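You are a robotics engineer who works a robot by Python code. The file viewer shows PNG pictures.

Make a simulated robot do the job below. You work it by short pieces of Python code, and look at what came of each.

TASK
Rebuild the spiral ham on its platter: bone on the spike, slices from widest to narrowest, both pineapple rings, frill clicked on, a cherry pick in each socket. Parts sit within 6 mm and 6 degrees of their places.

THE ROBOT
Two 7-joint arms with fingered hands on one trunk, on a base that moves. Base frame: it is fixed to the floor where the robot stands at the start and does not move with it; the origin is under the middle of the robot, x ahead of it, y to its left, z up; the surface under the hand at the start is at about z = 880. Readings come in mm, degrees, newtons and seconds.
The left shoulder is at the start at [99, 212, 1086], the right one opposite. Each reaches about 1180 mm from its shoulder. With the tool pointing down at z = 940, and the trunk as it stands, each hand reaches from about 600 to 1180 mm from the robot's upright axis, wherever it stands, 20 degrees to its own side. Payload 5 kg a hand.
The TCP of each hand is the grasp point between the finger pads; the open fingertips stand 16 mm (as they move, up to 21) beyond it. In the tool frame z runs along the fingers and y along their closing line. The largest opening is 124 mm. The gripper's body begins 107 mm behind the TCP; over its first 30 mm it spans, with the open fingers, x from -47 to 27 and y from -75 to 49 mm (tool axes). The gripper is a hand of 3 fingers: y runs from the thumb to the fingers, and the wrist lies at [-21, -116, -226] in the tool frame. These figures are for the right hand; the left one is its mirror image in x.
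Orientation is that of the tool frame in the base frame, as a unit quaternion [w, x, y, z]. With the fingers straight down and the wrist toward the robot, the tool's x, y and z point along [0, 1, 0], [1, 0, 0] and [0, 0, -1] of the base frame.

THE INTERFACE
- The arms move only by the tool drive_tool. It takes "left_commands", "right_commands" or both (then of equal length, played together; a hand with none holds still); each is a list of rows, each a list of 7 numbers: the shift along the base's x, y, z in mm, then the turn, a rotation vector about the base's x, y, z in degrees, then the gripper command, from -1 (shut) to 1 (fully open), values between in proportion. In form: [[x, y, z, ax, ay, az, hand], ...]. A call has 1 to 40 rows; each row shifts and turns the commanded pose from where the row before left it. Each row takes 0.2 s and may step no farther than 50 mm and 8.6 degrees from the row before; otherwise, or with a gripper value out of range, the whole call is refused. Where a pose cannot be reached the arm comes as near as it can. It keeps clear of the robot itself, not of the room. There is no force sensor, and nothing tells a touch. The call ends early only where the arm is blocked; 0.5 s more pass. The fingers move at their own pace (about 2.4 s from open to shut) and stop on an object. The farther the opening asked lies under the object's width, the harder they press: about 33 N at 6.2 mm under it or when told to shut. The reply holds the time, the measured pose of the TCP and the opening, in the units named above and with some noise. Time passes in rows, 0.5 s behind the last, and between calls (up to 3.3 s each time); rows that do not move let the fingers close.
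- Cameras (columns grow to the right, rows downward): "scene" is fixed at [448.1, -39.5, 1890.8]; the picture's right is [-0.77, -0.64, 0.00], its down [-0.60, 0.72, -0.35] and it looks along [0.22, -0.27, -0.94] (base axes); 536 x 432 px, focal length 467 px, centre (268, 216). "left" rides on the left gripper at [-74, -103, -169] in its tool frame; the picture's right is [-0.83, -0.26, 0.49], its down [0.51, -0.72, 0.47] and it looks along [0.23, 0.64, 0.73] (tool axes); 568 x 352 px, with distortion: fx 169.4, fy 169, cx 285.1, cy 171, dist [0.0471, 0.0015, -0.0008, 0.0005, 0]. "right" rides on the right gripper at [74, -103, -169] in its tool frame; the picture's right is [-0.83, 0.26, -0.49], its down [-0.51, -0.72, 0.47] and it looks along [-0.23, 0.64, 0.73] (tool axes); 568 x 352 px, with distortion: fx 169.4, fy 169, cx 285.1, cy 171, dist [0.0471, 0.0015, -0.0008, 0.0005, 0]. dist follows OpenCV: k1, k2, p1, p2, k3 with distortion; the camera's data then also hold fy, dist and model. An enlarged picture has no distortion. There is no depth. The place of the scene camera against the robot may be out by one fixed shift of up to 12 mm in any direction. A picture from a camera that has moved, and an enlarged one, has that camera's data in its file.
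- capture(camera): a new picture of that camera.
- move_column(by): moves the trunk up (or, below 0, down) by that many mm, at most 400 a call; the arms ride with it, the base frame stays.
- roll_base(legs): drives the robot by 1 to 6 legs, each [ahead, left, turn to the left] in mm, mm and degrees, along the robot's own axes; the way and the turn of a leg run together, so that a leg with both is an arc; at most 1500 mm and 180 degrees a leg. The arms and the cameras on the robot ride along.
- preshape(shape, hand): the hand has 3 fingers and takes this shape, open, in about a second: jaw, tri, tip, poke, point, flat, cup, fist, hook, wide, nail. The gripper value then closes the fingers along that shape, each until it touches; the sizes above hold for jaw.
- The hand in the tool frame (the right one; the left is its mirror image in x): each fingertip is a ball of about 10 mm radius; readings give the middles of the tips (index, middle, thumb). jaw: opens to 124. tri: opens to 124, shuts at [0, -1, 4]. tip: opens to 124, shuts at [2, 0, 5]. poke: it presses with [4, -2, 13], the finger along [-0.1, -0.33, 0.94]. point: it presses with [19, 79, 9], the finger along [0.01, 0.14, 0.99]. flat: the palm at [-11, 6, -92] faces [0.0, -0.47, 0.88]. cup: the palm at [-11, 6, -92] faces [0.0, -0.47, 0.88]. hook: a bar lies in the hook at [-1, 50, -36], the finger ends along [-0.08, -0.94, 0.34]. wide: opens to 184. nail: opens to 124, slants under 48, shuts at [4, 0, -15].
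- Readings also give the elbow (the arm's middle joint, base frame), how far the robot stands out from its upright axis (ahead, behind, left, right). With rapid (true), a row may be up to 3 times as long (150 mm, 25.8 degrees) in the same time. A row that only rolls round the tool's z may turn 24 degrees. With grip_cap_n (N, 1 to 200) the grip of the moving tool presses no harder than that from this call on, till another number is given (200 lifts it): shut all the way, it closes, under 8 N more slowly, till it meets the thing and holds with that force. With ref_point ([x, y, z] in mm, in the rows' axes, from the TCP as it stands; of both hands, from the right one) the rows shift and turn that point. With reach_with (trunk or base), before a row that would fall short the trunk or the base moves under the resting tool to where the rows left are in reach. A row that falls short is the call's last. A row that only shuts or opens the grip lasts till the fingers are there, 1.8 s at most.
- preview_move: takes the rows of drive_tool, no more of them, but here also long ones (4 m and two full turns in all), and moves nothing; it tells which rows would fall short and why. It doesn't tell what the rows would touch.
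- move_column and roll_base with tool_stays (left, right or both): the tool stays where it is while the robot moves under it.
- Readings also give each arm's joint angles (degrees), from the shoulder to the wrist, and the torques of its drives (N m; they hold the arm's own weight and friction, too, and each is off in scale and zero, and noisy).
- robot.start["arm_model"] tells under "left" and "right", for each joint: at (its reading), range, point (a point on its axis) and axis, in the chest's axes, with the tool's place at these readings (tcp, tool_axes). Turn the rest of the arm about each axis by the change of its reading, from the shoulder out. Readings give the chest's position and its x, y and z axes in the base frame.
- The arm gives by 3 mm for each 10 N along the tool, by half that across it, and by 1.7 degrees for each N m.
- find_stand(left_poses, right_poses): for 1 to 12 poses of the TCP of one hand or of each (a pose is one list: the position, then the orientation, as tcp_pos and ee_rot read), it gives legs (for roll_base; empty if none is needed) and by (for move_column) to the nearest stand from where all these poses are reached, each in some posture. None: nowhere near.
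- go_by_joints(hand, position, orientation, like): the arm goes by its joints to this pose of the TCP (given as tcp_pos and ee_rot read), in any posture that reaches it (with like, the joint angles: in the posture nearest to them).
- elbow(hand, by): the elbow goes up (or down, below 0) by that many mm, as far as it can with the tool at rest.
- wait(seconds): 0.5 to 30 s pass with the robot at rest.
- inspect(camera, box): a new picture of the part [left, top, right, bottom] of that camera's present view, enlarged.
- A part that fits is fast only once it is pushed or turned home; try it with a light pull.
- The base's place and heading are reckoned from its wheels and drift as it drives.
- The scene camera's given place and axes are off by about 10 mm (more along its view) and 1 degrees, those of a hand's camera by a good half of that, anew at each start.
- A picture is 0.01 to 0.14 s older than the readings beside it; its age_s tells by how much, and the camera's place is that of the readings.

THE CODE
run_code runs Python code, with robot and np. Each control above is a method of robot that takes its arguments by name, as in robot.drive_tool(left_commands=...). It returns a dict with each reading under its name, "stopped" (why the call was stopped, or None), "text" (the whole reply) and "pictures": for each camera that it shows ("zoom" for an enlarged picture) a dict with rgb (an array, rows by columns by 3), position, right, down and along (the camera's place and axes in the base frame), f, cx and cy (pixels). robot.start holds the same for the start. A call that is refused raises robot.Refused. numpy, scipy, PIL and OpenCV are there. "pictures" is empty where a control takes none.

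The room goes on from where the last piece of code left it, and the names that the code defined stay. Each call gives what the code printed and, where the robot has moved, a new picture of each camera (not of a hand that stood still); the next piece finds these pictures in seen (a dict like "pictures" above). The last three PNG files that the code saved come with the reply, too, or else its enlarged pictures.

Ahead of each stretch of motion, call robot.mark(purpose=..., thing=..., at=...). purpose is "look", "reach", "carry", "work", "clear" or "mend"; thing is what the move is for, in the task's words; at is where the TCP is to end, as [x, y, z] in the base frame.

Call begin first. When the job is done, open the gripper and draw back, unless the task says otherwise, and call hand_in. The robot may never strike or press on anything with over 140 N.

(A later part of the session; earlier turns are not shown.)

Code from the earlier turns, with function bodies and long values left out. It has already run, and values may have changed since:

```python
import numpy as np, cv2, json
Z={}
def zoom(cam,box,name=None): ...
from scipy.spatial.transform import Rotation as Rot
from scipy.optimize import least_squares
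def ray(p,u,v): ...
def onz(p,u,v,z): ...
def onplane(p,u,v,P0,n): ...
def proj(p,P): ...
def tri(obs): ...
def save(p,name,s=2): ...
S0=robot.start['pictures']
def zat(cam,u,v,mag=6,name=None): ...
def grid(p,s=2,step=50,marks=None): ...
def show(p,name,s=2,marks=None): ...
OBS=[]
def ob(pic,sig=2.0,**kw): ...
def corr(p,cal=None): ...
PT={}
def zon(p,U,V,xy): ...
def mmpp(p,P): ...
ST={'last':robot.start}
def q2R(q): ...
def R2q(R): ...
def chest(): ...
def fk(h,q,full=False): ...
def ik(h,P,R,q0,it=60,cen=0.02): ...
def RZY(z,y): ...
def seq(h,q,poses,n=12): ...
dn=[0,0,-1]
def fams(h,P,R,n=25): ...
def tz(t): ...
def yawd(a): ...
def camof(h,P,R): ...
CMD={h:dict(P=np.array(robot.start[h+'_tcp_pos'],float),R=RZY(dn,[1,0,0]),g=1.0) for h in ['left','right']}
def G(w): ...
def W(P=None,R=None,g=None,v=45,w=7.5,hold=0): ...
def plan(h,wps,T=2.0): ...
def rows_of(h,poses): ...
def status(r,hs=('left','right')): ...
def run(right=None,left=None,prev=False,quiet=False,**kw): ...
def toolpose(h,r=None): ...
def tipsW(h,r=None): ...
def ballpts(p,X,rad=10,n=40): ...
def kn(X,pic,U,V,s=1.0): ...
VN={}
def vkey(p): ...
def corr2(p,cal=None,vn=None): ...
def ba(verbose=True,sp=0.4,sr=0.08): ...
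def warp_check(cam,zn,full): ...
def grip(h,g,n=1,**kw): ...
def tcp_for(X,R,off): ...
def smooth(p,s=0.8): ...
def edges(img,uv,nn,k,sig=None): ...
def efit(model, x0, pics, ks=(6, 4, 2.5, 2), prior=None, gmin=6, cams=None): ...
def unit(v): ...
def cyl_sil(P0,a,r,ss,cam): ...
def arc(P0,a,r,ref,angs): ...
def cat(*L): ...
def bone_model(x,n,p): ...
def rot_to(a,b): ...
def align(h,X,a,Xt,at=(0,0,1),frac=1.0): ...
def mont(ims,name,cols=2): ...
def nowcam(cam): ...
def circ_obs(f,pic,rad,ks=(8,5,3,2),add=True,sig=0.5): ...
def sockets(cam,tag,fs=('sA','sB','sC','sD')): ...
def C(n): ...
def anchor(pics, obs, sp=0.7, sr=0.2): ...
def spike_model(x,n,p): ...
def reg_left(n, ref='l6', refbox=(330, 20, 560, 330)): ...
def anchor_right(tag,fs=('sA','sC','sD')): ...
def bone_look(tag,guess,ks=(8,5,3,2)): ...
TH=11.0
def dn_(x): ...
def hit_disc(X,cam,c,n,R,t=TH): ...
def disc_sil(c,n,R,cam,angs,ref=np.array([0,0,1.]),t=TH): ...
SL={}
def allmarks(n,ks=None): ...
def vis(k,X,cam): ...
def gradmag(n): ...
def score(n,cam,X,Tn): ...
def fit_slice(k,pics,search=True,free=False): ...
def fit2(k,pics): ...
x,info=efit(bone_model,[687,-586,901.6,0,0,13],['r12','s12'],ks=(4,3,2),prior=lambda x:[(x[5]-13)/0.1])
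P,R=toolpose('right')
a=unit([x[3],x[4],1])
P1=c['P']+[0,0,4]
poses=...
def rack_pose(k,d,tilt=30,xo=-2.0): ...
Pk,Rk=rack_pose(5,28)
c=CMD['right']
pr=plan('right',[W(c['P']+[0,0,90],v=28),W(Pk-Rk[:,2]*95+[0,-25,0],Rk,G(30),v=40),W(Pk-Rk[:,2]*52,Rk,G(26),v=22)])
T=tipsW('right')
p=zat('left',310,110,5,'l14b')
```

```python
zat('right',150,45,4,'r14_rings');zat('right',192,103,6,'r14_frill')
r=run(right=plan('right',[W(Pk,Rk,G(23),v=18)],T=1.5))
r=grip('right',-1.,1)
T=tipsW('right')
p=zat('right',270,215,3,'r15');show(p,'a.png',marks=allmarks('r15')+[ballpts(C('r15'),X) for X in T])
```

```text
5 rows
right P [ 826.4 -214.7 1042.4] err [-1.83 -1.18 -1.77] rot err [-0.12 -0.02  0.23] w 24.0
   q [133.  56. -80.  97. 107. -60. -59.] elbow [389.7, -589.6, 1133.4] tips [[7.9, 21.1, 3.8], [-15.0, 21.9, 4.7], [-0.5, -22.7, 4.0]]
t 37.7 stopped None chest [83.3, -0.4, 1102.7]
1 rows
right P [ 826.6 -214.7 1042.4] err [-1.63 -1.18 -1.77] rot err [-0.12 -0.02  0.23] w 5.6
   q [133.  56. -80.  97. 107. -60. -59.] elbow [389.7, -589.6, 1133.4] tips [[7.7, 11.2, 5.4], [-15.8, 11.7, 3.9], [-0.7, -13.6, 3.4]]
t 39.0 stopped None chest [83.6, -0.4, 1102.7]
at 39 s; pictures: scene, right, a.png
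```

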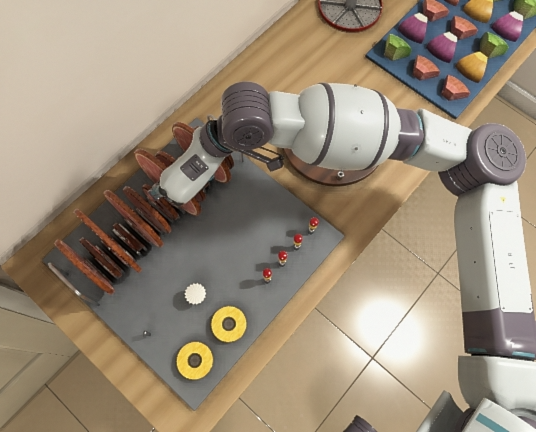

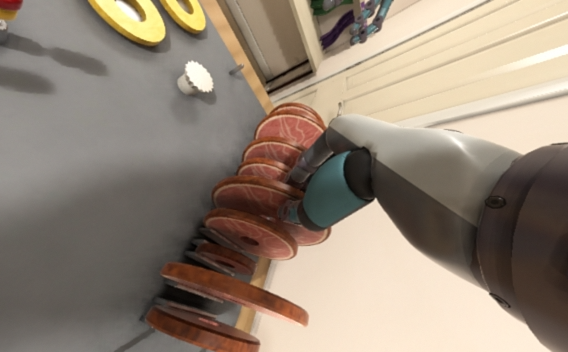

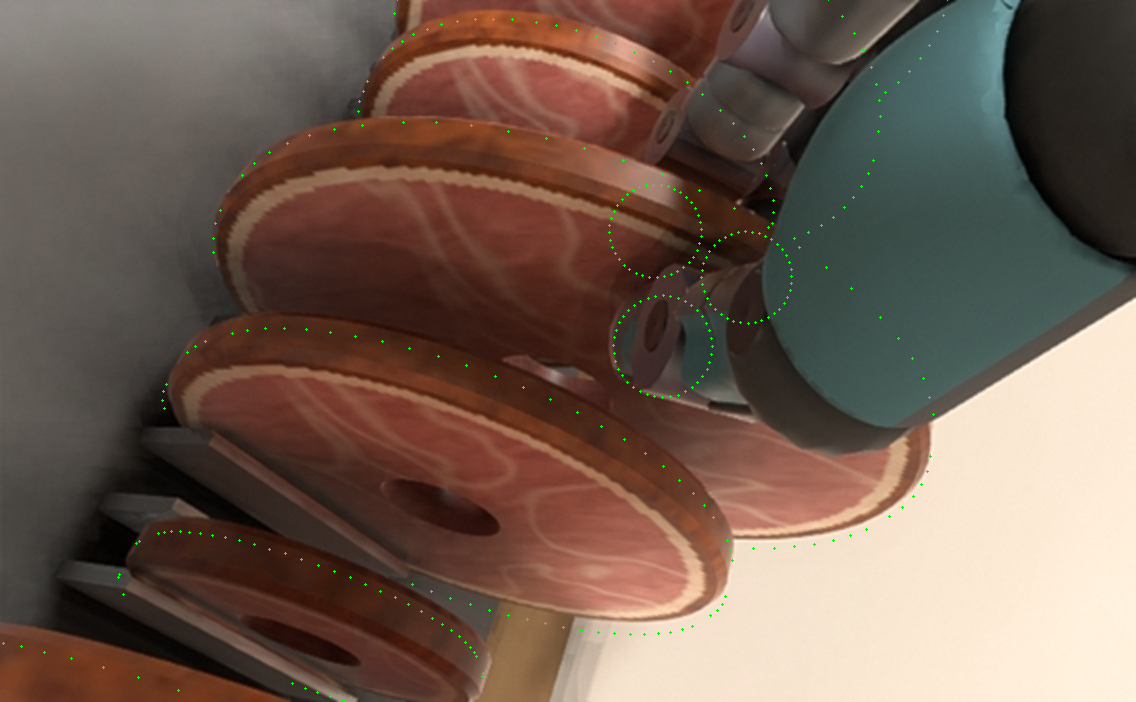

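```python
BT=np.array([686.8,-586.0,1087.8])
def place_R(az=-15,pitch=0):
    z=np.array(yawd(az))*np.cos(np.radians(pitch))+np.array(dn)*np.sin(np.radians(pitch));return RZY(z,dn)
Pg,Rg=CMD['right']['P'],CMD['right']['R']
off=Rg.T@(SL[5][:3]-Pg)+[0,-1,-2];print(off)
def carry_wps(k,off,Rp,zc=1118):
    c=CMD['right'];s=SL[k];n=dn_(s);ex=np.cross(n,[0,0,1]);C0=c['P']+c['R']@off
    return [W(c['P']+[0,0,18]-3*ex,v=12),W(c['P']+[0,0,60]-25*ex,v=28),W(tcp_for(C0+[0,0,1125-C0[2]]-120*ex,c['R'],off),v=42),
            W(tcp_for([BT[0]+8,BT[1]+95,zc+12],Rp,off),Rp,v=42,w=7),W(tcp_for([BT[0],BT[1],zc],Rp,off),Rp,v=30)]
Rp=place_R(-15,0)
wp=carry_wps(5,off,Rp)
pr=plan('right',wp+[W(tcp_for([BT[0],BT[1],950],Rp,off),v=45)])
r=run(right=pr,prev=True)
seq('right',np.array(ST['last']['right_joint angles']),[(str(i),w['P'],w['R'] if w['R'] is not None else Rg) for i,w in enumerate(wp)]+[('low',tcp_for([BT[0],BT[1],950],Rp,off),Rp),('back',tcp_for([BT[0],BT[1],950],Rp,off)-60*Rp[:,2],place_R(-15,30))])
```

```text
[-2.  -1.  68.3]
30 rows; every row is in reach
right fingertips at the last pose, as now bent (base frame): [[623.0, -580.0, 938.0], [629.0, -557.0, 937.0], [623.0, -572.0, 963.0]]
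0 [117.   51.6 -55.2  97.   96.8 -72.7 -55.2] err 0.0 0.0 0.0 elbow [ 419.7 -568.4 1061.1] wrist [ 729.  -327.9 1268. ]
1 [118.4  51.2 -51.6  98.5  97.2 -77.  -52.3] err 0.0 0.0 0.0 elbow [ 421.5 -567.5 1070.8] wrist [ 707.  -327.5 1310. ]
2 [124.5  55.3 -48.4 107.4 102.6 -82.2 -43. ] err 0.0 0.0 0.0 elbow [ 394.7 -590.2 1107.4] wrist [ 612.  -325.9 1388.9]
3 [ 118.    92.1  -56.7  138.2   62.9  -80.4 -119. ] err 0.0 0.0 0.0 elbow [ 114.6 -691.3 1108.8] wrist [ 416.  -396.3 1244.7]
4 [  94.5  107.8  -43.3  132.3   67.7  -59.4 -126.3] err 0.0 0.0 0.0 elbow [   8.7 -675.2 1177.3] wrist [ 408.  -491.3 1232.7]
low [  76.9  109.5  -54.5  135.5   36.6  -43.7 -102.1] err 0.0 0.0 0.0 elbow [  28.7 -672.8 1204.5] wrist [ 408.  -491.3 1064.7]
back [  65.   115.7  -33.2  131.2   88.7  -57.7 -132.3] err 0.0 0.0 0.0 elbow [  34.  -651.7 1271.6] wrist [ 435.1 -498.6 1162. ]
at 39 s; pictures: scene
```

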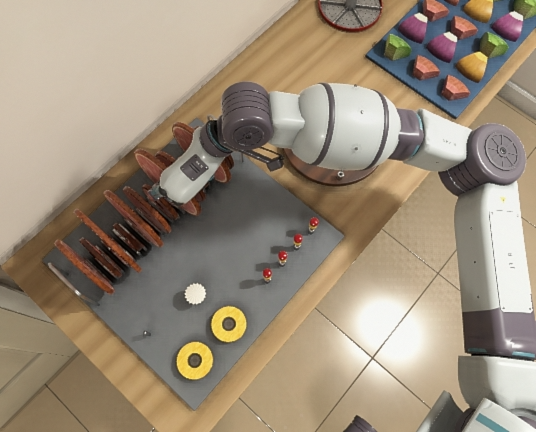

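```python
def carry_wps(k,off,Rp,zc=1118):
    c=CMD['right'];s=SL[k];n=dn_(s);ex=np.cross(n,[0,0,1]);C0=c['P']+c['R']@off
    return [W(c['P']+[0,0,18]-3*ex,v=12),W(c['P']+[0,0,60]-25*ex,v=28),W(tcp_for(C0+[0,0,1125-C0[2]]-115*ex,c['R'],off),v=42),
            W(tcp_for([BT[0]+25,BT[1]+95,zc+12],Rp,off),Rp,v=42,w=7),W(tcp_for([BT[0],BT[1],zc],Rp,off),Rp,v=30)]
pr=plan('right',carry_wps(5,off,Rp))
robot.mark(purpose='carry',thing='widest ham slice',at=tcp_for([BT[0],BT[1],950],Rp,off).tolist())
r=run(right=pr)
S5=SL.pop(5)
p=zat('right',270,215,2.6,'r16');show(p,'a.png')
p=zat('scene',362,80,3.6,'s16');show(p,'b.png')
p=zat('left',385,60,4.5,'l16');show(p,'c.png')
```

```text
26 rows
right P [ 620.1 -571.8 1114.8] err [-0.21 -1.55 -2.2 ] rot err [-0.25  0.32  0.  ] w 2.6
   q [ 144.  101.  -84.  132.   65.  -73. -133.] elbow [44.5, -688.2, 1074.9] tips [[6.6, 9.8, 5.4], [-16.1, 11.2, 3.3], [-0.2, -14.8, 4.5]]
t 44.7 stopped None chest [82.6, -0.1, 1101.2]
at 45 s; pictures: scene, right, a.png, b.png, c.png
```

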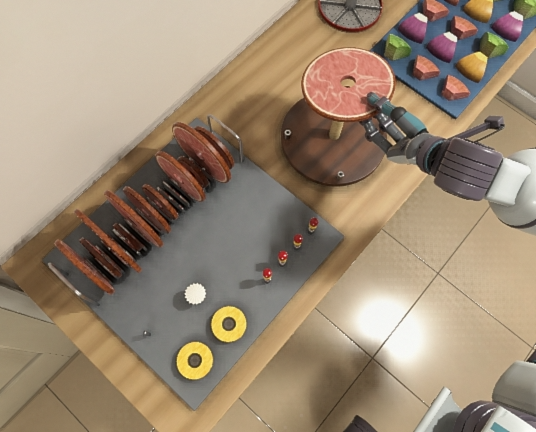

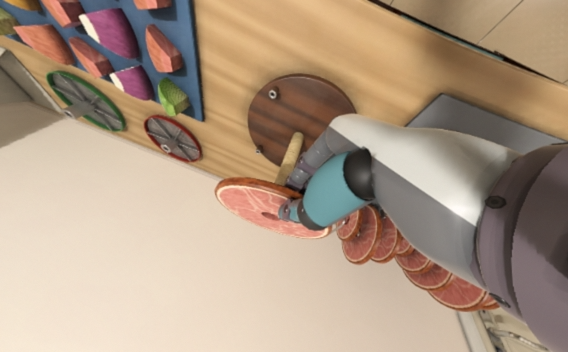

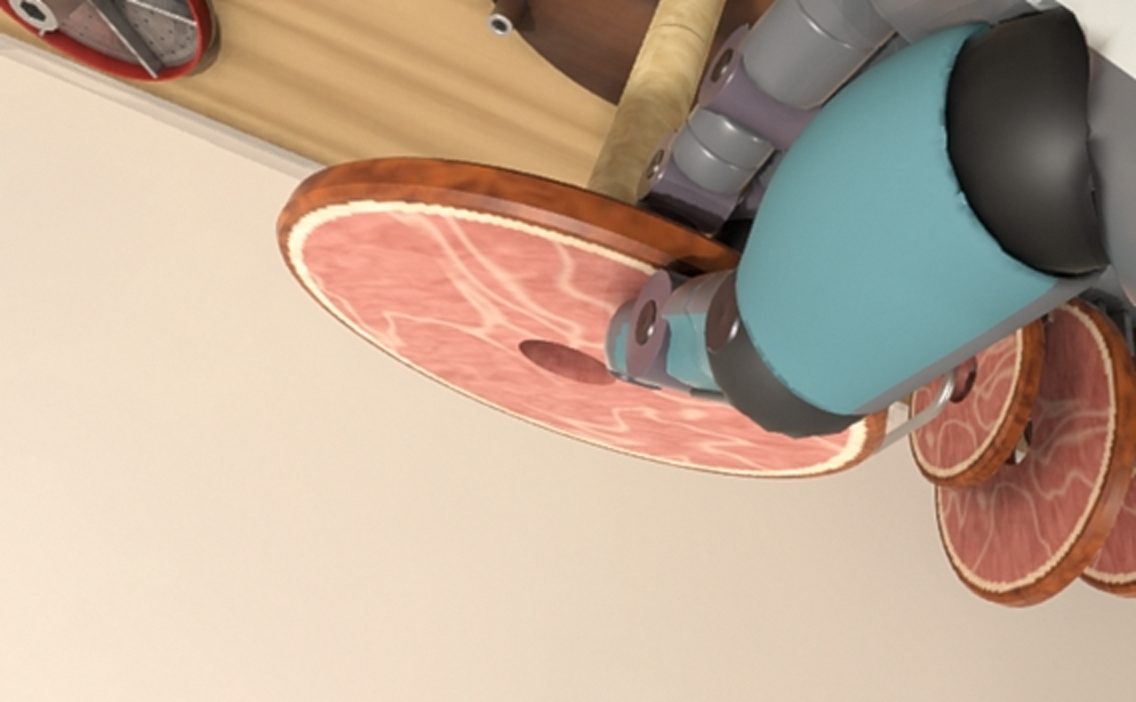

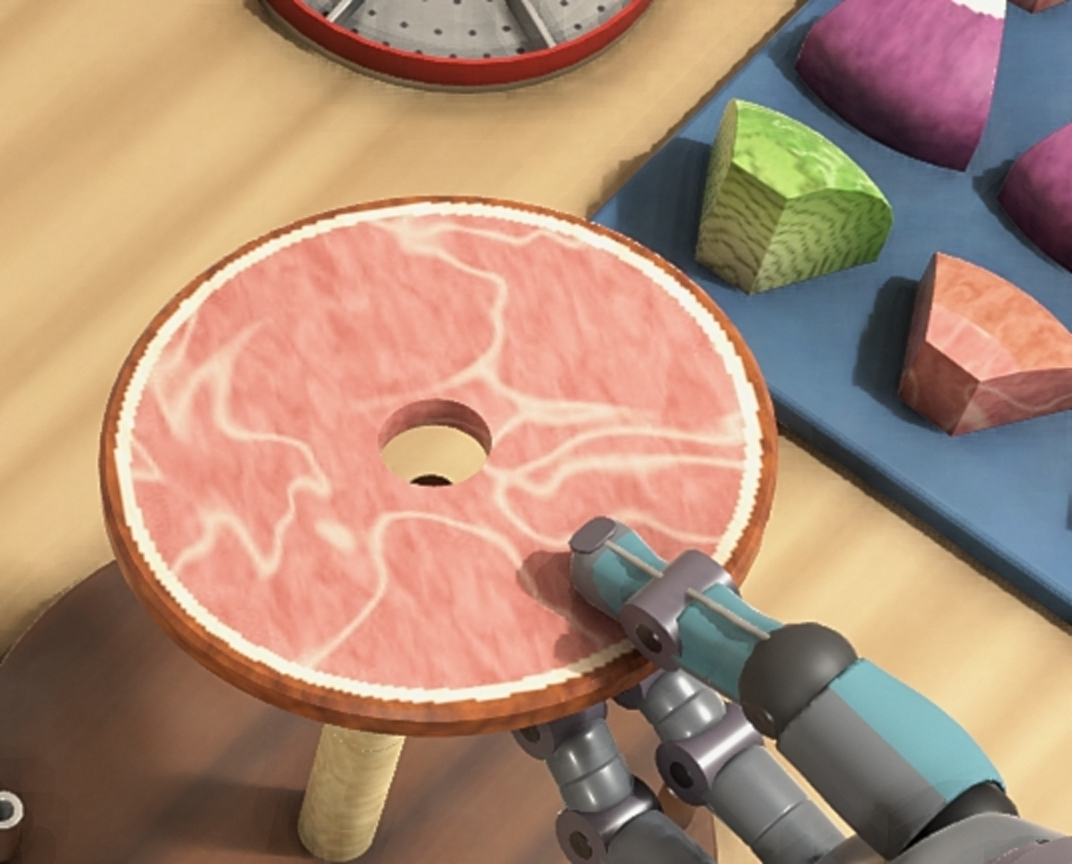

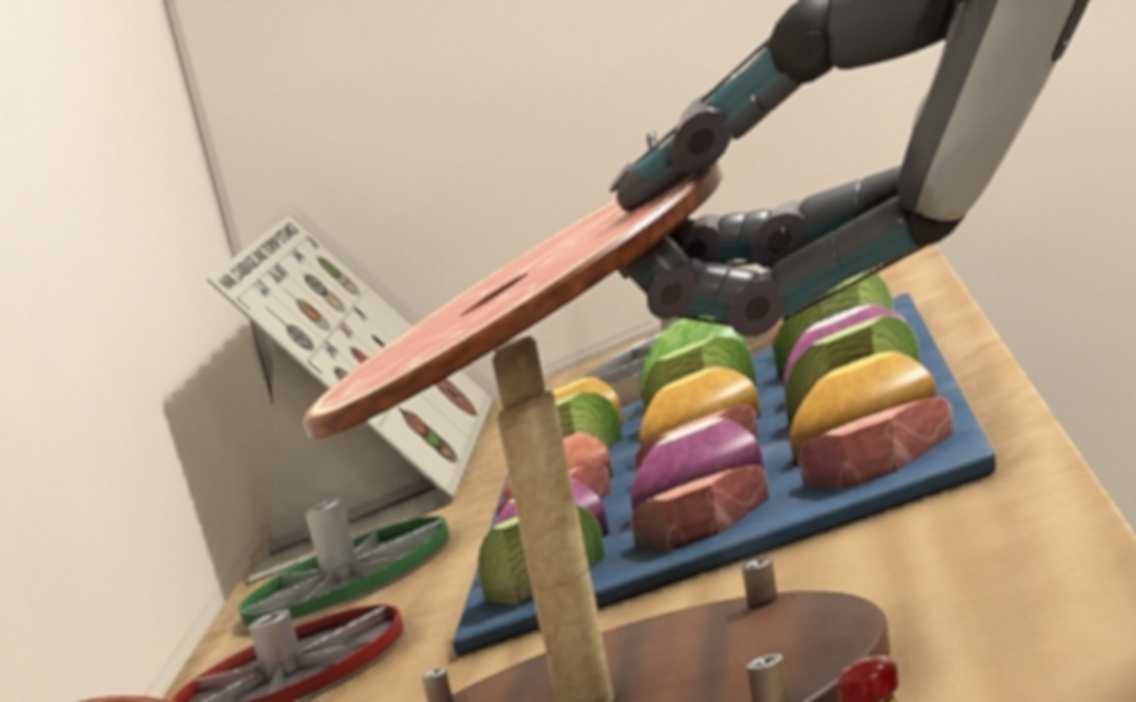

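```python
def gray(p): return cv2.cvtColor(p['rgb'],cv2.COLOR_RGB2GRAY).astype(np.float32)
def reg(n,ref,pts,depth,hw=14,sr=8,quiet=True):
    # pts: pixel places in ref (1x) of static, well textured spots
    a=C(ref);b=corr(Z[n]);ga=gray(Z[ref]);gb=gray(Z[n]);sc_=a['f']/b['f'];D=[]
    for u,v in pts:
        o,d=ray(a,u,v);X=o+d*depth/np.dot(d,a['along']);w=proj(b,X)[0]
        if not(hw+sr+1<w[0]<gb.shape[1]-hw-sr-1 and hw+sr+1<w[1]<gb.shape[0]-hw-sr-1): continue
        g=np.arange(-hw,hw+1.);gx,gy=np.meshgrid(g,g);tp=cv2.remap(ga,(u-.5+gx*sc_).astype(np.float32),(v-.5+gy*sc_).astype(np.float32),cv2.INTER_LINEAR)
        g=np.arange(-hw-sr,hw+sr+1.);gx,gy=np.meshgrid(g,g);im=cv2.remap(gb,(w[0]-.5+gx).astype(np.float32),(w[1]-.5+gy).astype(np.float32),cv2.INTER_LINEAR)
        m=cv2.matchTemplate(im,tp,cv2.TM_CCOEFF_NORMED);j,i=np.unravel_index(m.argmax(),m.shape)
        if m.max()>0.85 and 0<i<2*sr and 0<j<2*sr:
            f=lambda a,b,c:0.5*(a-c)/(a-2*b+c)
            D.append((X,w+[i-sr+f(*m[j,i-1:i+2]),j-sr+f(*m[j-1:j+2,i])],w))
    if len(D)<2: print('reg failed',n,len(D));return
    sh=np.array([d[1]-d[2] for d in D]);med=np.median(sh,0);ok=np.linalg.norm(sh-med,axis=1)<0.9
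    k=vkey(Z[n])
    def res(dv):
        p=corr2(Z[n],None,{k:dv});return np.concatenate([(proj(p,[d[0] for d in D])-np.array([d[1] for d in D]))[ok].ravel()/0.25,dv/[.7,.7,.7,.15,.15,.15]])
    VN[k]=least_squares(res,np.zeros(6)).x
    if not quiet: print('reg',n,int(ok.sum()),len(D),med)
LP=[(108,245),(145,170),(215,180),(90,238),(192,240),(233,258),(218,282),(432,208),(437,275),(352,185),(437,148),(462,140),(558,102),(500,20),(380,45),(420,90),(215,120),(165,90),(130,55),(228,158),(455,42),(262,225)]
reg_left('l7')
reg('l16','l6',LP,1150,quiet=False)
anchor_right('16',('sB','sD'))
def flat_model(R_,th=TH,angs=np.arange(0,360,4.)):
    def m(x,n,p):
        nn=unit([x[3],x[4],1]);return disc_sil(np.array(x[:3]),nn,R_,p['position'],angs,ref=np.array([1.,0,0]),t=th)
    return m
P,R=toolpose('right');c0=P+R@off
Xh,e=tri([(C('r16'),570/2,362/2),(C('s16'),435/2,443/2),(C('l16'),495/2,294/2)]);print('hole top',Xh,e,'nominal',c0)
m=flat_model(93.8)
xs,info=efit(m,list(Xh-[1,0,5.5])+[0.17,-0.05],['r16','s16','l16'],ks=(12,8,5,3,2));print(xs[:3],np.degrees(np.arctan(xs[3:])),info)
def bone2(x,n,p): return cyl_sil(np.array([x[0],x[1],902.]),unit([x[2],x[3],1]),13,np.linspace(8,150,30),p['position'])
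xb,info=efit(bone2,[687,-586,0,0],['r16','s16','l16'],ks=(5,3,2));print(xb[:2],np.degrees(xb[2:]),info,'top',xb[:2]+186*xb[2:])
mont([grid(Z[n],1,marks=[proj(C(n),m(xs,n,C(n))[0]),proj(C(n),bone2(xb,n,C(n))[0])]) for n in ['r16','s16','l16']],'a.png')
```

```text
anchor left [-0.02  0.04  0.03 -0.01 -0.02 -0.01] res [-0.01 -0.   -0.02  0.    0.01 -0.    0.01  0.    0.01 -0.01]
reg l16 15 15 [ 3.2 -0.2]
sB r16_sB offset [-0.6 -1. ] r 7.06 (36, 36, 0.09) score 109
sD r16_sD offset [-0.7 -0.6] r 7.01 (36, 36, 0.04) score 132
anchor right [ 0.37  0.07 -0.04  0.04 -0.02  0.12] res [ 0.04 -0.04 -0.04  0.05]
hole top [ 690.3 -584.5 1112.3] [1.0, 0.8, 0.3] nominal [ 686.6 -587.5 1115.5]
[ 689.5 -584.9 1106.4] [ 8.7 -0.4] {'r16': (43, 90, 0.46), 's16': (54, 90, 0.38), 'l16': (33, 90, 0.69)}
[ 687.3 -586.6] [0.  0.2] {'r16': (35, 60, 0.19), 's16': (27, 60, 0.18), 'l16': (33, 60, 0.33)} top [ 687.4 -586.1]
at 45 s; pictures: a.png
```

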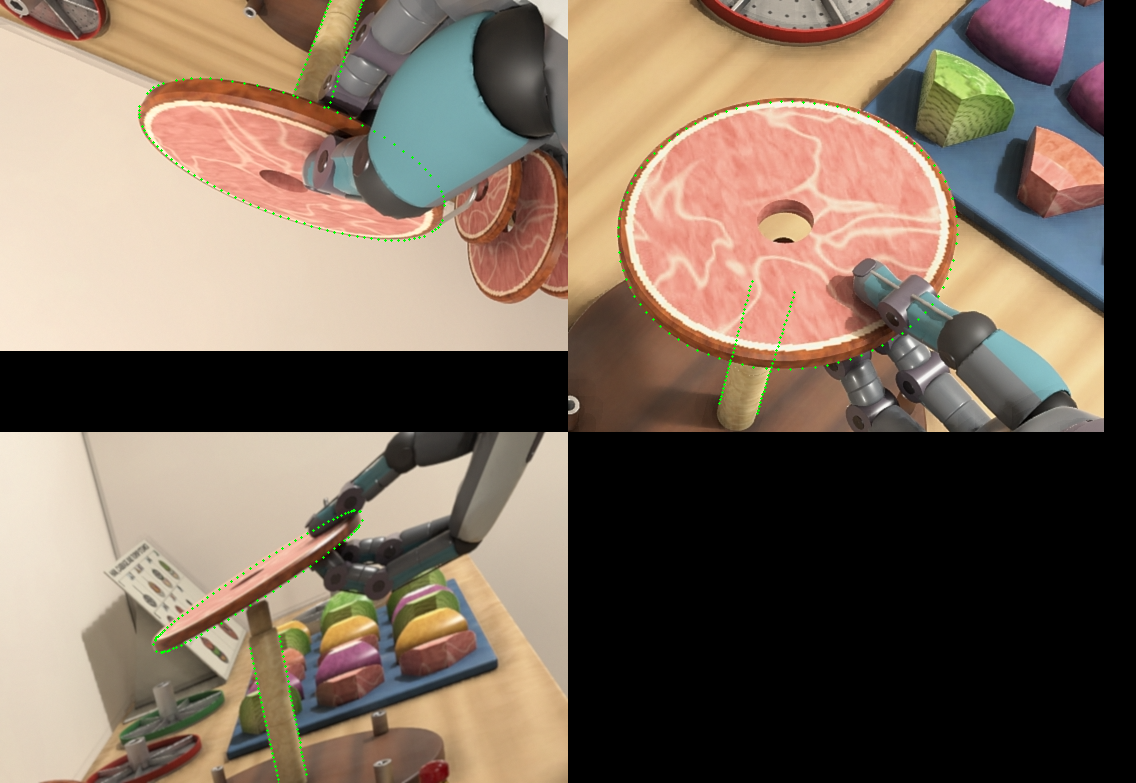

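```python
def flat_model(R_=None,th=TH,angs=np.arange(0,360,4.)):
    def m(x,n,p):
        nn=unit([x[3],x[4],1]);return disc_sil(np.array(x[:3]),nn,x[5],p['position'],angs,ref=np.array([1.,0,0]),t=th)
    return m
m=flat_model()
for R_ in (93.8,94.8):
    xs2,info=efit(m,list(xs)+[R_],['r16','s16','l16'],ks=(3,2,1.5));print(xs2[:3],np.degrees(np.arctan(xs2[3:5])),xs2[5],info)
nn=unit([xs2[3],xs2[4],1])
hm=lambda x,n,p: arc(onplane(p,*proj(p,[x[0],x[1],xs2[2]+5.5])[0],xs2[:3]+5.5*nn,nn),nn,x[2],np.array([1.,0,0]),np.arange(0,360,8))
xh,info=efit(hm,[xs2[0]+.8,xs2[1],15.7],['s16'],ks=(3,2,1.5));print('hole',xh,info)
p=C('l16');P,R=toolpose('right')
for nm,uv,rp,xt in [('DIP',(671,294),24,-26),('PIP',(757,307),29,-27),('MCP',(935,222),28,-25),('thK',(700,138),28,-11),('thB',(805,42),38,-10),('palm',(1040,90),0,-30)]:
    X=onplane(p,uv[0]/2,uv[1]/2,P+xt*R[:,0],R[:,0]);print(nm,R.T@(X-P),round(rp*mmpp(p,X),1))
print('slice in tool',R.T@(xs2[:3]-P),R.T@nn)
p=C('s16');p2=C('r16')
```

```text
[ 688.9 -584.7 1106.8] [ 8.6 -0.1] 93.28550435840629 {'r16': (48, 90, 0.36), 's16': (55, 90, 0.38), 'l16': (44, 90, 0.5)}
[ 688.9 -584.7 1106.9] [ 8.6 -0.1] 93.24546513066554 {'r16': (49, 90, 0.34), 's16': (51, 90, 0.4), 'l16': (44, 90, 0.43)}
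hole [ 690.9 -585.3   15.7] {'s16': (45, 45, 0.11)}
DIP [-26.   29.3  -5. ] 10.8
PIP [-27.   47.6 -35.7] 12.7
MCP [-25.   42.3 -97.8] 11.4
thK [-11.  -22.9 -20.4] 12.1
thB [-10.  -38.8 -60. ] 15.5
palm [ -30.   11. -133.] 0.0
slice in tool [-5.4  7.6 69.8] [-0.  -1.   0.1]
at 45 s; pictures: none, as the robot has not moved
```

```python
BT=np.array([687.4,-586.1,1087.8])
Xc=np.array([689.4,-585.0,1106.8]);ns_=unit([np.tan(np.radians(8.6)),0,1])
P1,R1=align('right',Xc,ns_,[BT[0],BT[1],1098],frac=0.3)
r=run(right=plan('right',[W(P1,R1,v=8,w=2),W(P1-[0,0,24],v=10)],T=1))
def slice_look(tag,guess,R_,anch=True,ks=(8,5,3,2),free=False):
    c=np.array(guess[:3])
    if anch: anchor_right(tag,('sB','sD'))
    zat('right',*proj(corr(nowcam('right')),c)[0],min(5,2.6*93/R_),'r'+tag)
    zat('scene',*proj(corr(S0['scene']|{'cam':'scene'}),c-[0,0,15])[0],min(6,4.2*93/R_),'s'+tag)
    zat('left',385,62,4.5,'l'+tag);reg('l'+tag,'l6',LP,1150)
    ns=['r'+tag,'s'+tag,'l'+tag];m=flat_model()
    x,info=efit(m,list(guess[:5])+[R_],ns,ks=ks,prior=lambda x:[(x[5]-R_)/0.05]);nn=unit([x[3],x[4],1])
    hm=lambda y,n,p: arc(np.array([y[0],y[1],x[2]])+5.5*nn,nn,15.7,np.array([1.,0,0]),np.arange(0,360,8))
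    xh,ih=efit(hm,x[:2],['s'+tag],ks=(5,3,2))
    print('slice',x[:3],'rel bone',x[:2]-BT[:2],'tilt',np.degrees(np.arctan(x[3:5])),{k:v[0] for k,v in info.items()},'hole(scene) rel bone',xh-BT[:2],list(ih.values()))
    mont([grid(Z[n],1,marks=[proj(C(n),m(x,n,C(n))[0]),proj(C(n),hm(xh,n,C(n))[0])[::3],proj(C(n),arc(BT,np.array([0,0,1.]),8.5,np.array([1.,0,0]),np.arange(0,360,30))[0])]) for n in ns],'a.png')
    return x,xh
x,xh=slice_look('17',[BT[0],BT[1],1074,0.105,0],93.4)
```

```text
5 rows
right P [ 618.7 -571.4 1079.5] err [ 0.78 -0.05 -1.58] rot err [-0.1   0.05 -0.06] w 2.6
   q [ 141.  104.  -88.  134.   58.  -66. -129.] elbow [16.6, -683.6, 1071.0] tips [[6.6, 9.8, 5.4], [-16.1, 11.2, 3.3], [-0.2, -14.8, 4.5]]
t 46.0 stopped None chest [82.4, -0.3, 1101.3]
sB r17_sB offset [0.6 1.6] r 7.01 (33, 36, 0.12) score 85
sD r17_sD offset [0.1 1.8] r 7.04 (36, 36, 0.03) score 122
anchor right [ 0.18 -0.57 -0.02 -0.26  0.09  0.01] res [ 0.06 -0.04 -0.11  0.03]
slice [ 686.6 -585.4 1075. ] rel bone [-0.8  0.7] tilt [ 5.8 -0. ] {'r17': 45, 's17': 56, 'l17': 41} hole(scene) rel bone [ 0.7 -0.1] [(44, 45, 0.08)]
at 46 s; pictures: scene, right, a.png
```

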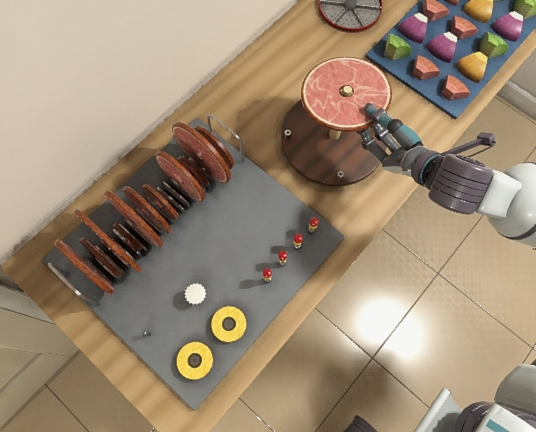

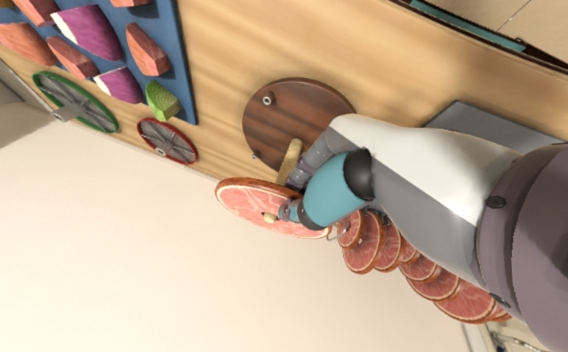

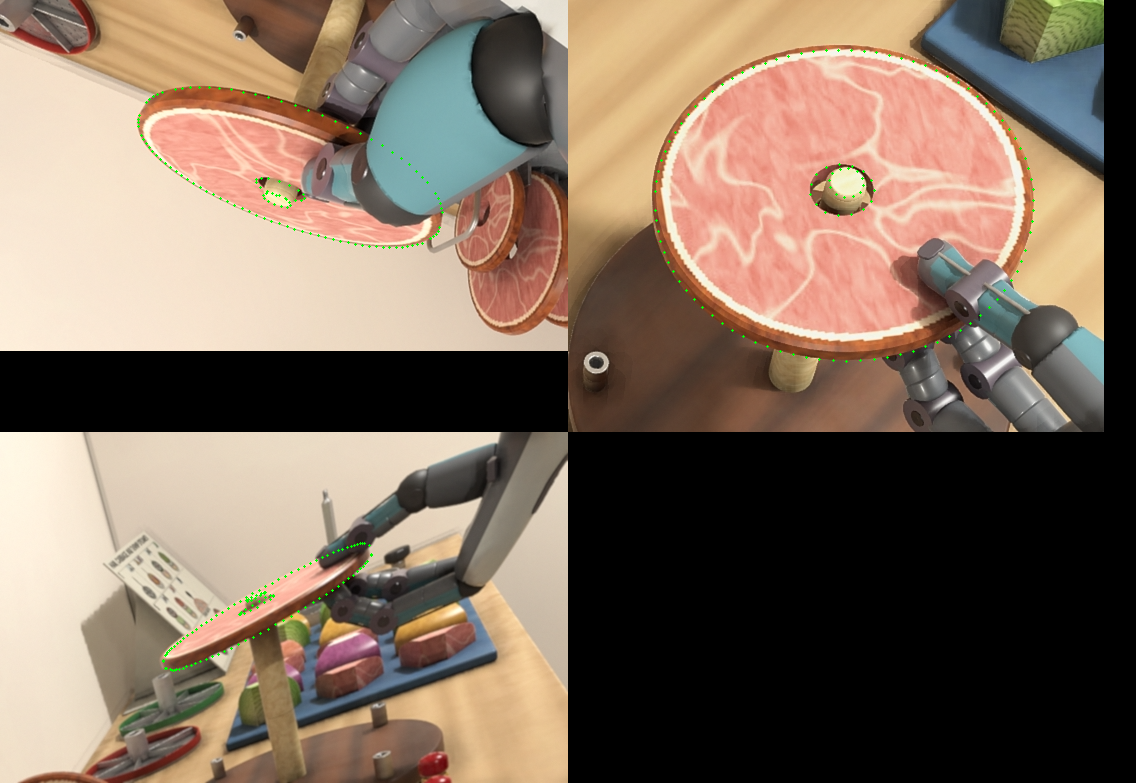

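```python
ZP=901.8;STACK=[]
def circles(w):
    e=max(w-5,0)/2
    F=np.array([[11+e,5,9.5],[29.3+.86*e,-5,11],[47.6+.45*e,-35.7,12.7],[42.3,-97.8,13]])
    return np.concatenate([np.linspace(F[i],F[i+1],8) for i in range(3)])
def hmin(rho,phi,w,margin=5):
    c=circles(w);f=np.radians(phi);r_=rho-(c[:,1]*np.cos(f)-c[:,0]*np.sin(f));dz=-(c[:,0]*np.cos(f)+c[:,1]*np.sin(f));rad=c[:,2]+margin
    prof=[(1e4,886),(126,ZP)]+[(R_-1,ZP+11*(i+1)) for i,R_ in enumerate(STACK)]
    z=-1e9
    for R_,top in prof:
        o=np.maximum(r_-R_,0);ok=o<rad
        if ok.any(): z=max(z,(top+np.sqrt(rad[ok]**2-o[ok]**2)-dz[ok]).max())
    return z
def set_pose(rho,phi,z,az,lat):
    R=place_R(az,phi);u=np.array(yawd(az));return np.array([BT[0],BT[1],0])-rho*u+lat*R[:,0]+[0,0,z],R
c=CMD['right'];offc=c['R'].T@(np.array([BT[0],BT[1],1075.])-c['P']);print(offc)
def lower_wps(offc,az,phi=2):
    R=place_R(az,phi);P=tcp_for([BT[0],BT[1],1000],R,offc);rho=-(P-BT)[:2]@np.array(yawd(az))[:2]
    z=hmin(rho,phi,22);P[2]=z
    return P,R,rho
P2,R2,rho=lower_wps(offc,-15);print(P2,rho)
r=run(right=plan('right',[W(c['P']-[0,0,26],v=12),W(P2,R2,v=25)],T=1.5))
p=zat('left',392,80,5,'l18');show(p,'a.png')
```

```text
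[-3.7  9.2 70.6]
[ 618.6 -571.4  969.6] 70.23061253558568
8 rows
right P [ 619.2 -572.2  968.5] err [ 0.58 -0.75 -1.15] rot err [-0.18  0.16  0.12] w 2.3
   q [ 134.  105.  -96.  135.   50.  -59. -124.] elbow [10.2, -684.2, 1070.8] tips [[9.0, 10.2, 4.8], [-15.7, 12.0, 4.0], [-0.2, -14.8, 4.5]]
t 48.1 stopped None chest [82.3, 0.7, 1100.3]
at 48 s; pictures: scene, right, a.png
```

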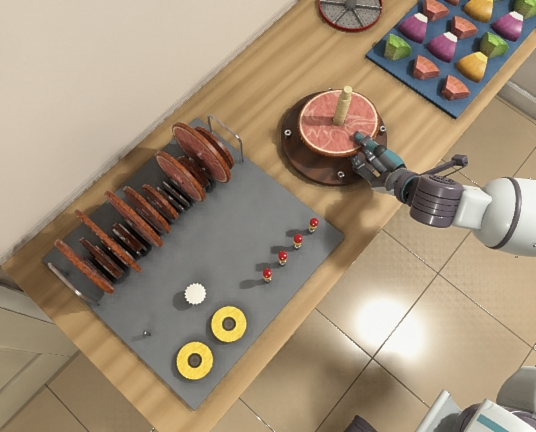

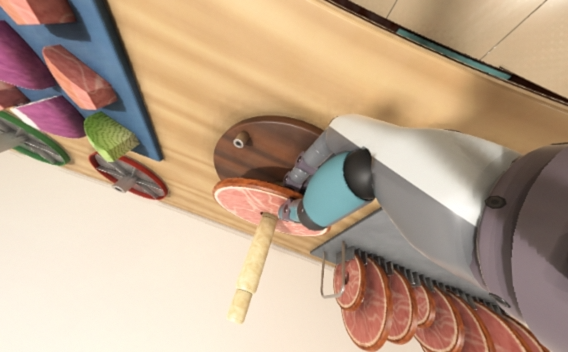

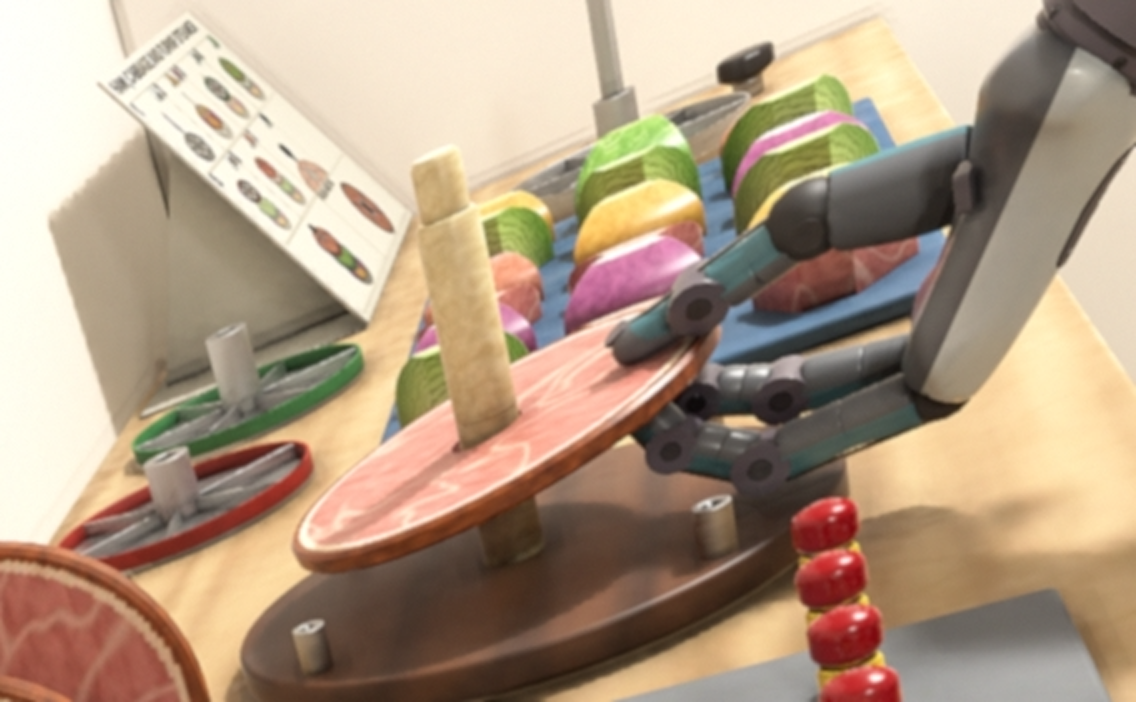

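```python
def release_poses(R_,az,w=24,phi1=34,margin=5):
    c=CMD['right'];u=np.array(yawd(az));rho0=-(c['P']-BT)[:2]@u[:2];lat=(c['P']-BT)[:2]@place_R(az)[:2,0];phi0=np.degrees(np.arcsin(-c['R'][2,2]))
    out=[(c['P'],c['R'],G(w))];n=5;z=c['P'][2]
    for i in range(1,n+1):
        s=i/n;phi=phi0+(phi1-phi0)*s;rho=rho0+(R_+2-rho0)*s**1.4
        z=max(hmin(rho,phi,w,margin),z-10);out.append(set_pose(rho,phi,z,az,lat)+(G(w),))
    for dr,dp,dz in [(12,1,-5),(27,3,2)]:
        z=max(hmin(R_+2+dr,phi1+dp,w,margin),z+dz);out.append(set_pose(R_+2+dr,phi1+dp,z,az,lat)+(G(w),))
    return out
ps=release_poses(93.8,-15)
for P,R,g in ps: print(P,round(np.degrees(np.arcsin(-R[2,2])),1))
r=run(right=ps,prev=True)
if 'short' not in r['text']:
    robot.mark(purpose='clear',thing='widest ham slice',at=ps[-1][0].tolist())
    r=run(right=ps)
    p=zat('left',392,80,5,'l19');show(p,'a.png')
```

```text
[ 618.6 -571.4  969.6] 2.0
[ 616.  -570.8  965.6] 8.4
[ 611.8 -569.6  960.5] 14.8
[ 606.5 -568.2  953.9] 21.2
[ 600.5 -566.6  948.8] 27.6
[ 593.9 -564.8  946.1] 34.0
[ 582.3 -561.7  943.8] 35.0
[ 567.8 -557.8  945.8] 37.0
8 rows; every row is in reach
right fingertips at the last pose, as now bent (base frame): [[564.0, -567.0, 934.0], [568.0, -542.0, 933.0], [580.0, -562.0, 954.0]]
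8 rows
right P [ 569.4 -557.6  943.8] err [ 1.56  0.24 -2.02] rot err [-0.2   0.01  0.1 ] w 25.7
   q [ 134.   97.  -86.  126.   85.  -89. -136.] elbow [73.8, -693.7, 1088.1] tips [[8.8, 22.3, 4.4], [-14.9, 22.1, 4.9], [0.3, -23.3, 3.6]]
t 51.6 stopped None chest [81.9, 0.7, 1100.3]
at 52 s; pictures: scene, right, a.png
```

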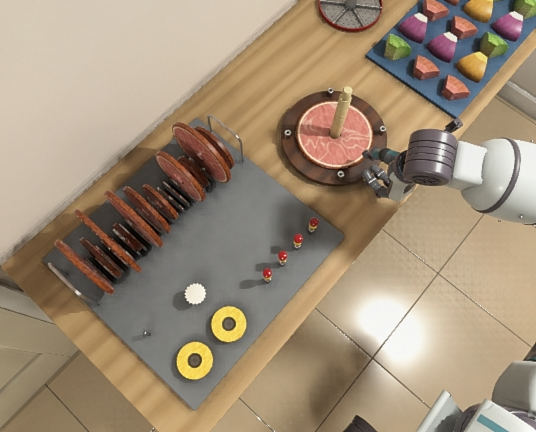

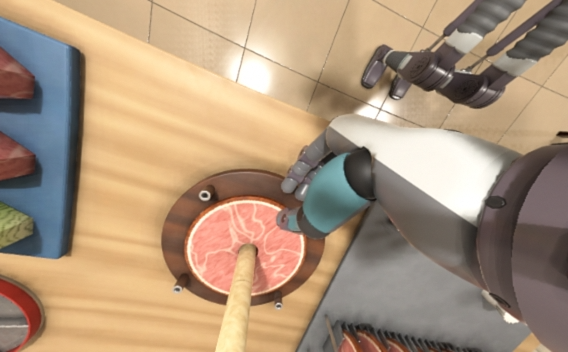

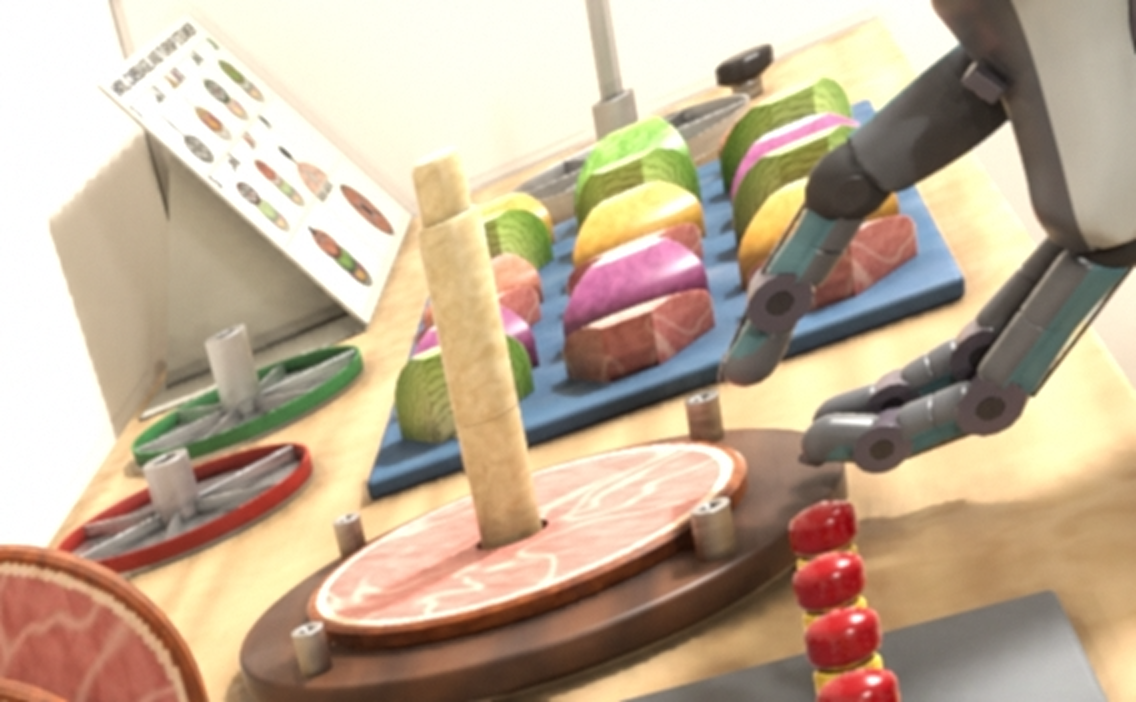

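```python
def check_platter(tag,fs=('sA','sB','sC','sD')):
    zat('scene',335,130,4.0,'sp'+tag)
    for f in fs: circ_obs(f,'sp'+tag,7.05,add=False)
check_platter('19')
STACK.append(93.8);DONE=[5]
def pick_plan(k,d,w=23,tilt=30,xo=-2.0,first=None):
    Pk,Rk=rack_pose(k,d,tilt,xo);c=CMD['right']
    rv=Rot.from_matrix(Rk@c['R'].T).as_rotvec()
    Pa=Pk-Rk[:,2]*(d+62)+[0,-15,0]
    P1=np.array([min(c['P'][0],610)+10,c['P'][1]+75,max(c['P'][2]+45,1035)])
    return Pk,plan('right',[W(P1,Rot.from_rotvec(rv*0.17).as_matrix()@c['R'],v=36),W(Pa,Rk,G(w),v=45),W(Pk-Rk[:,2]*(d+22),v=26),W(Pk,v=16)],T=1.8)
def pick(k,d,name,**kw):
    Pk,pr=pick_plan(k,d,**kw)
    r=run(right=pr,prev=True)
    if 'short' in r['text']: return None
    robot.mark(purpose='reach',thing=name,at=Pk.tolist())
    r=run(right=pr)
    return r
r=pick(10,28,'second widest ham slice')
T=tipsW('right')
p=zat('right',270,215,3,'r20');show(p,'a.png',marks=allmarks('r20')+[ballpts(C('r20'),X) for X in T])
```

```text
sA sp19 offset [-0.  0.] r 7.11 (36, 36, 0.06) score 133
sB sp19 offset [-0.  0.] r 7.05 (36, 36, 0.08) score 125
sC sp19 offset [ 0.  -0.2] r 7.11 (36, 36, 0.08) score 101
sD sp19 offset [0.1 0. ] r 6.99 (36, 36, 0.1) score 135
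21 rows; every row is in reach
right fingertips at the last pose, as now bent (base frame): [[829.0, -22.0, 1027.0], [849.0, -22.0, 1038.0], [835.0, -67.0, 1032.0]]
21 rows
right P [ 832.1  -44.2 1036. ] err [-0.79 -0.8  -0.33] rot err [-0.1  0.2  0.3] w 24.0
   q [136.  42. -86.  98.  98. -54. -42.] elbow [473.7, -502.8, 1161.5] tips [[8.8, 22.3, 4.4], [-15.7, 20.5, 4.9], [0.5, -21.5, 2.8]]
t 56.2 stopped None chest [80.7, 0.7, 1102.8]
at 56 s; pictures: scene, right, a.png
```

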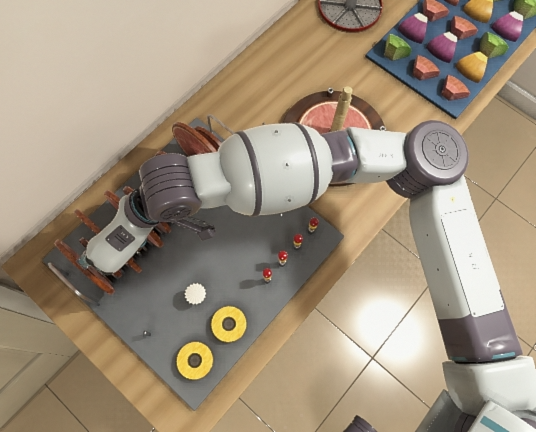

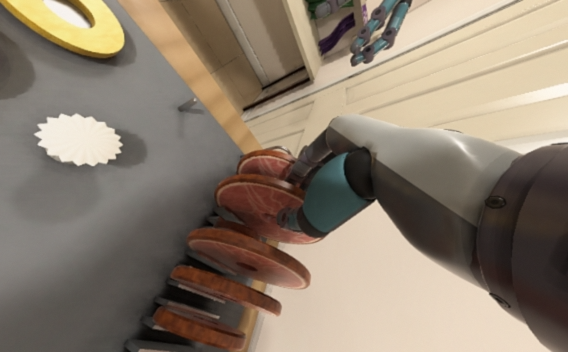

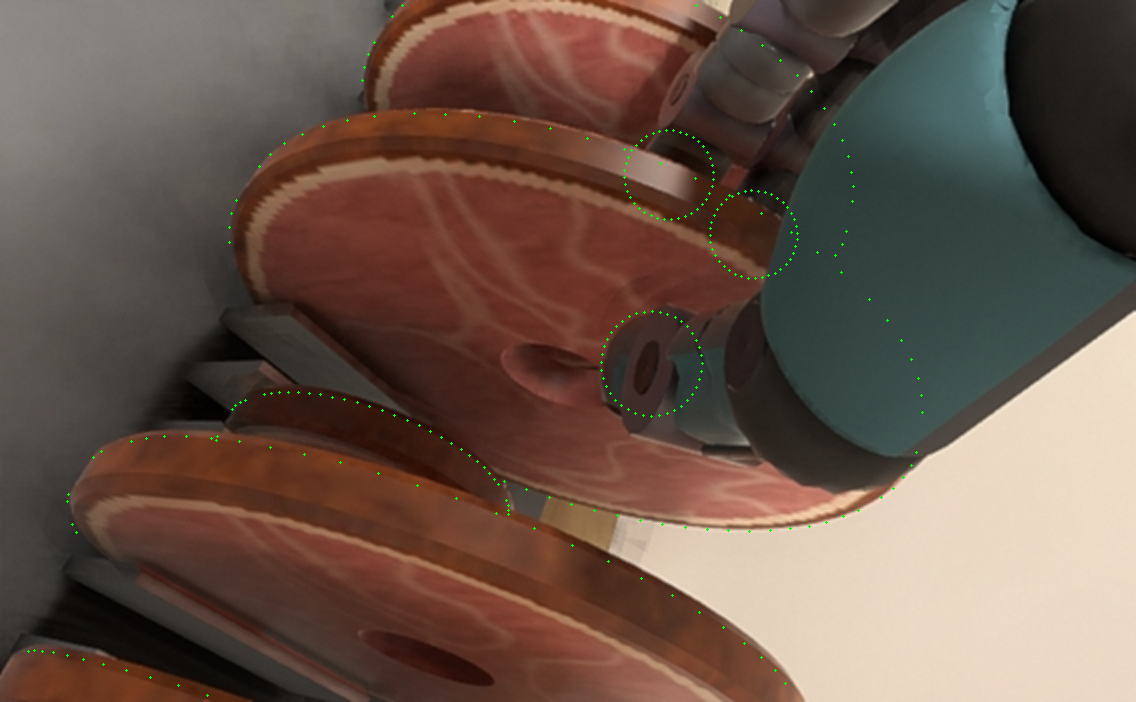

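```python
def carry(k,d,name,droop,az=-15,zc=1104,xo=-2.0):
    R_=SL[k][3];L=R_-d+4.5
    r=grip('right',-1.,1,quiet=True);print('grip',r['right_gripper_width'],r['right_fingertips'])
    t=np.array(r['right_fingertips']);gap=t[:2,1].mean()-t[2,1]
    if not 22.5<gap<31: print('odd grip',gap);return None
    c=CMD['right'];off0=np.array([xo,-1,L]);offp=np.array([xo-1.5,-1+L*np.sin(np.radians(droop)),L+.3])
    Rp=place_R(az,min(0,5-droop))
    n=dn_(SL[k]);ex=np.cross(n,[0,0,1]);C0=c['P']+c['R']@off0
    rest=[SL[j][3] for j in SL if j!=k and j<k];Rn=max(rest+[0])
    # leave the rack in the slice's own plane until it can turn freely
    zt=min(1125,max(890+Rn+0.78*(R_+Rn+22),C0[2]+100));back=np.sqrt(max((R_+Rn+22)**2-(zt-890-Rn)**2,70**2))
    wps=[W(c['P']+[0,0,18]-3*ex,v=12),W(c['P']+[0,0,60]-25*ex,v=28),W(tcp_for(C0+[0,0,zt-C0[2]]-back*ex,c['R'],off0),v=42),
         W(tcp_for([BT[0]+25,BT[1]+max(R_,60)+5,zc+18],Rp,offp),Rp,v=44,w=7),W(tcp_for([BT[0],BT[1],zc],Rp,offp),Rp,v=30)]
    pr=plan('right',wps)
    r=run(right=pr,prev=True)
    if 'short' in r['text']: return None
    robot.mark(purpose='carry',thing=name,at=tcp_for([BT[0],BT[1],ZP+11*len(STACK)+58],Rp,offp).tolist())
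    r=run(right=pr);HELD.update(k=k,R=R_,name=name,az=az);SL.pop(k)
    P,R=toolpose('right');nn=R@unit([0,-1,np.tan(np.radians(droop))])
    return slice_look('k%d'%k,list(P+R@offp)+[nn[0]/nn[2],nn[1]/nn[2]],R_-.4,ks=(12,8,5,3,2))
HELD={}
out=carry(10,28,'second widest ham slice',8.0)
```

```text
grip 5.4 [[9.8, 10.0, 4.7], [-15.7, 11.1, 3.7], [1.4, -14.2, 3.2]]
27 rows; every row is in reach
right fingertips at the last pose, as now bent (base frame): [[625.0, -584.0, 1097.0], [631.0, -559.0, 1096.0], [624.0, -574.0, 1121.0]]
27 rows
right P [ 623.2 -574.  1107. ] err [ 1.39 -1.85 -1.73] rot err [0.17 0.09 0.06] w 4.8
   q [ 146.  103.  -89.  133.   61.  -69. -132.] elbow [32.6, -686.1, 1068.6] tips [[10.7, 10.4, 3.9], [-15.7, 11.1, 3.7], [2.0, -15.9, 2.7]]
t 63.9 stopped None chest [80.9, 0.5, 1102.8]
sB rk10_sB offset [0.2 1.1] r 7.05 (35, 36, 0.09) score 100
sD rk10_sD offset [0.1 1.4] r 7.03 (36, 36, 0.05) score 128
anchor right [ 0.06 -0.41  0.01 -0.21  0.05  0.04] res [ 0.05 -0.01 -0.09  0.  ]
slice [ 687.  -592.2 1104.8] rel bone [-0.4 -6.1] tilt [ 3.6 -1.1] {'rk10': 47, 'sk10': 63, 'lk10': 44} hole(scene) rel bone [-0.4 -7.4] [(45, 45, 0.07)]
at 64 s; pictures: scene, right, a.png
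```

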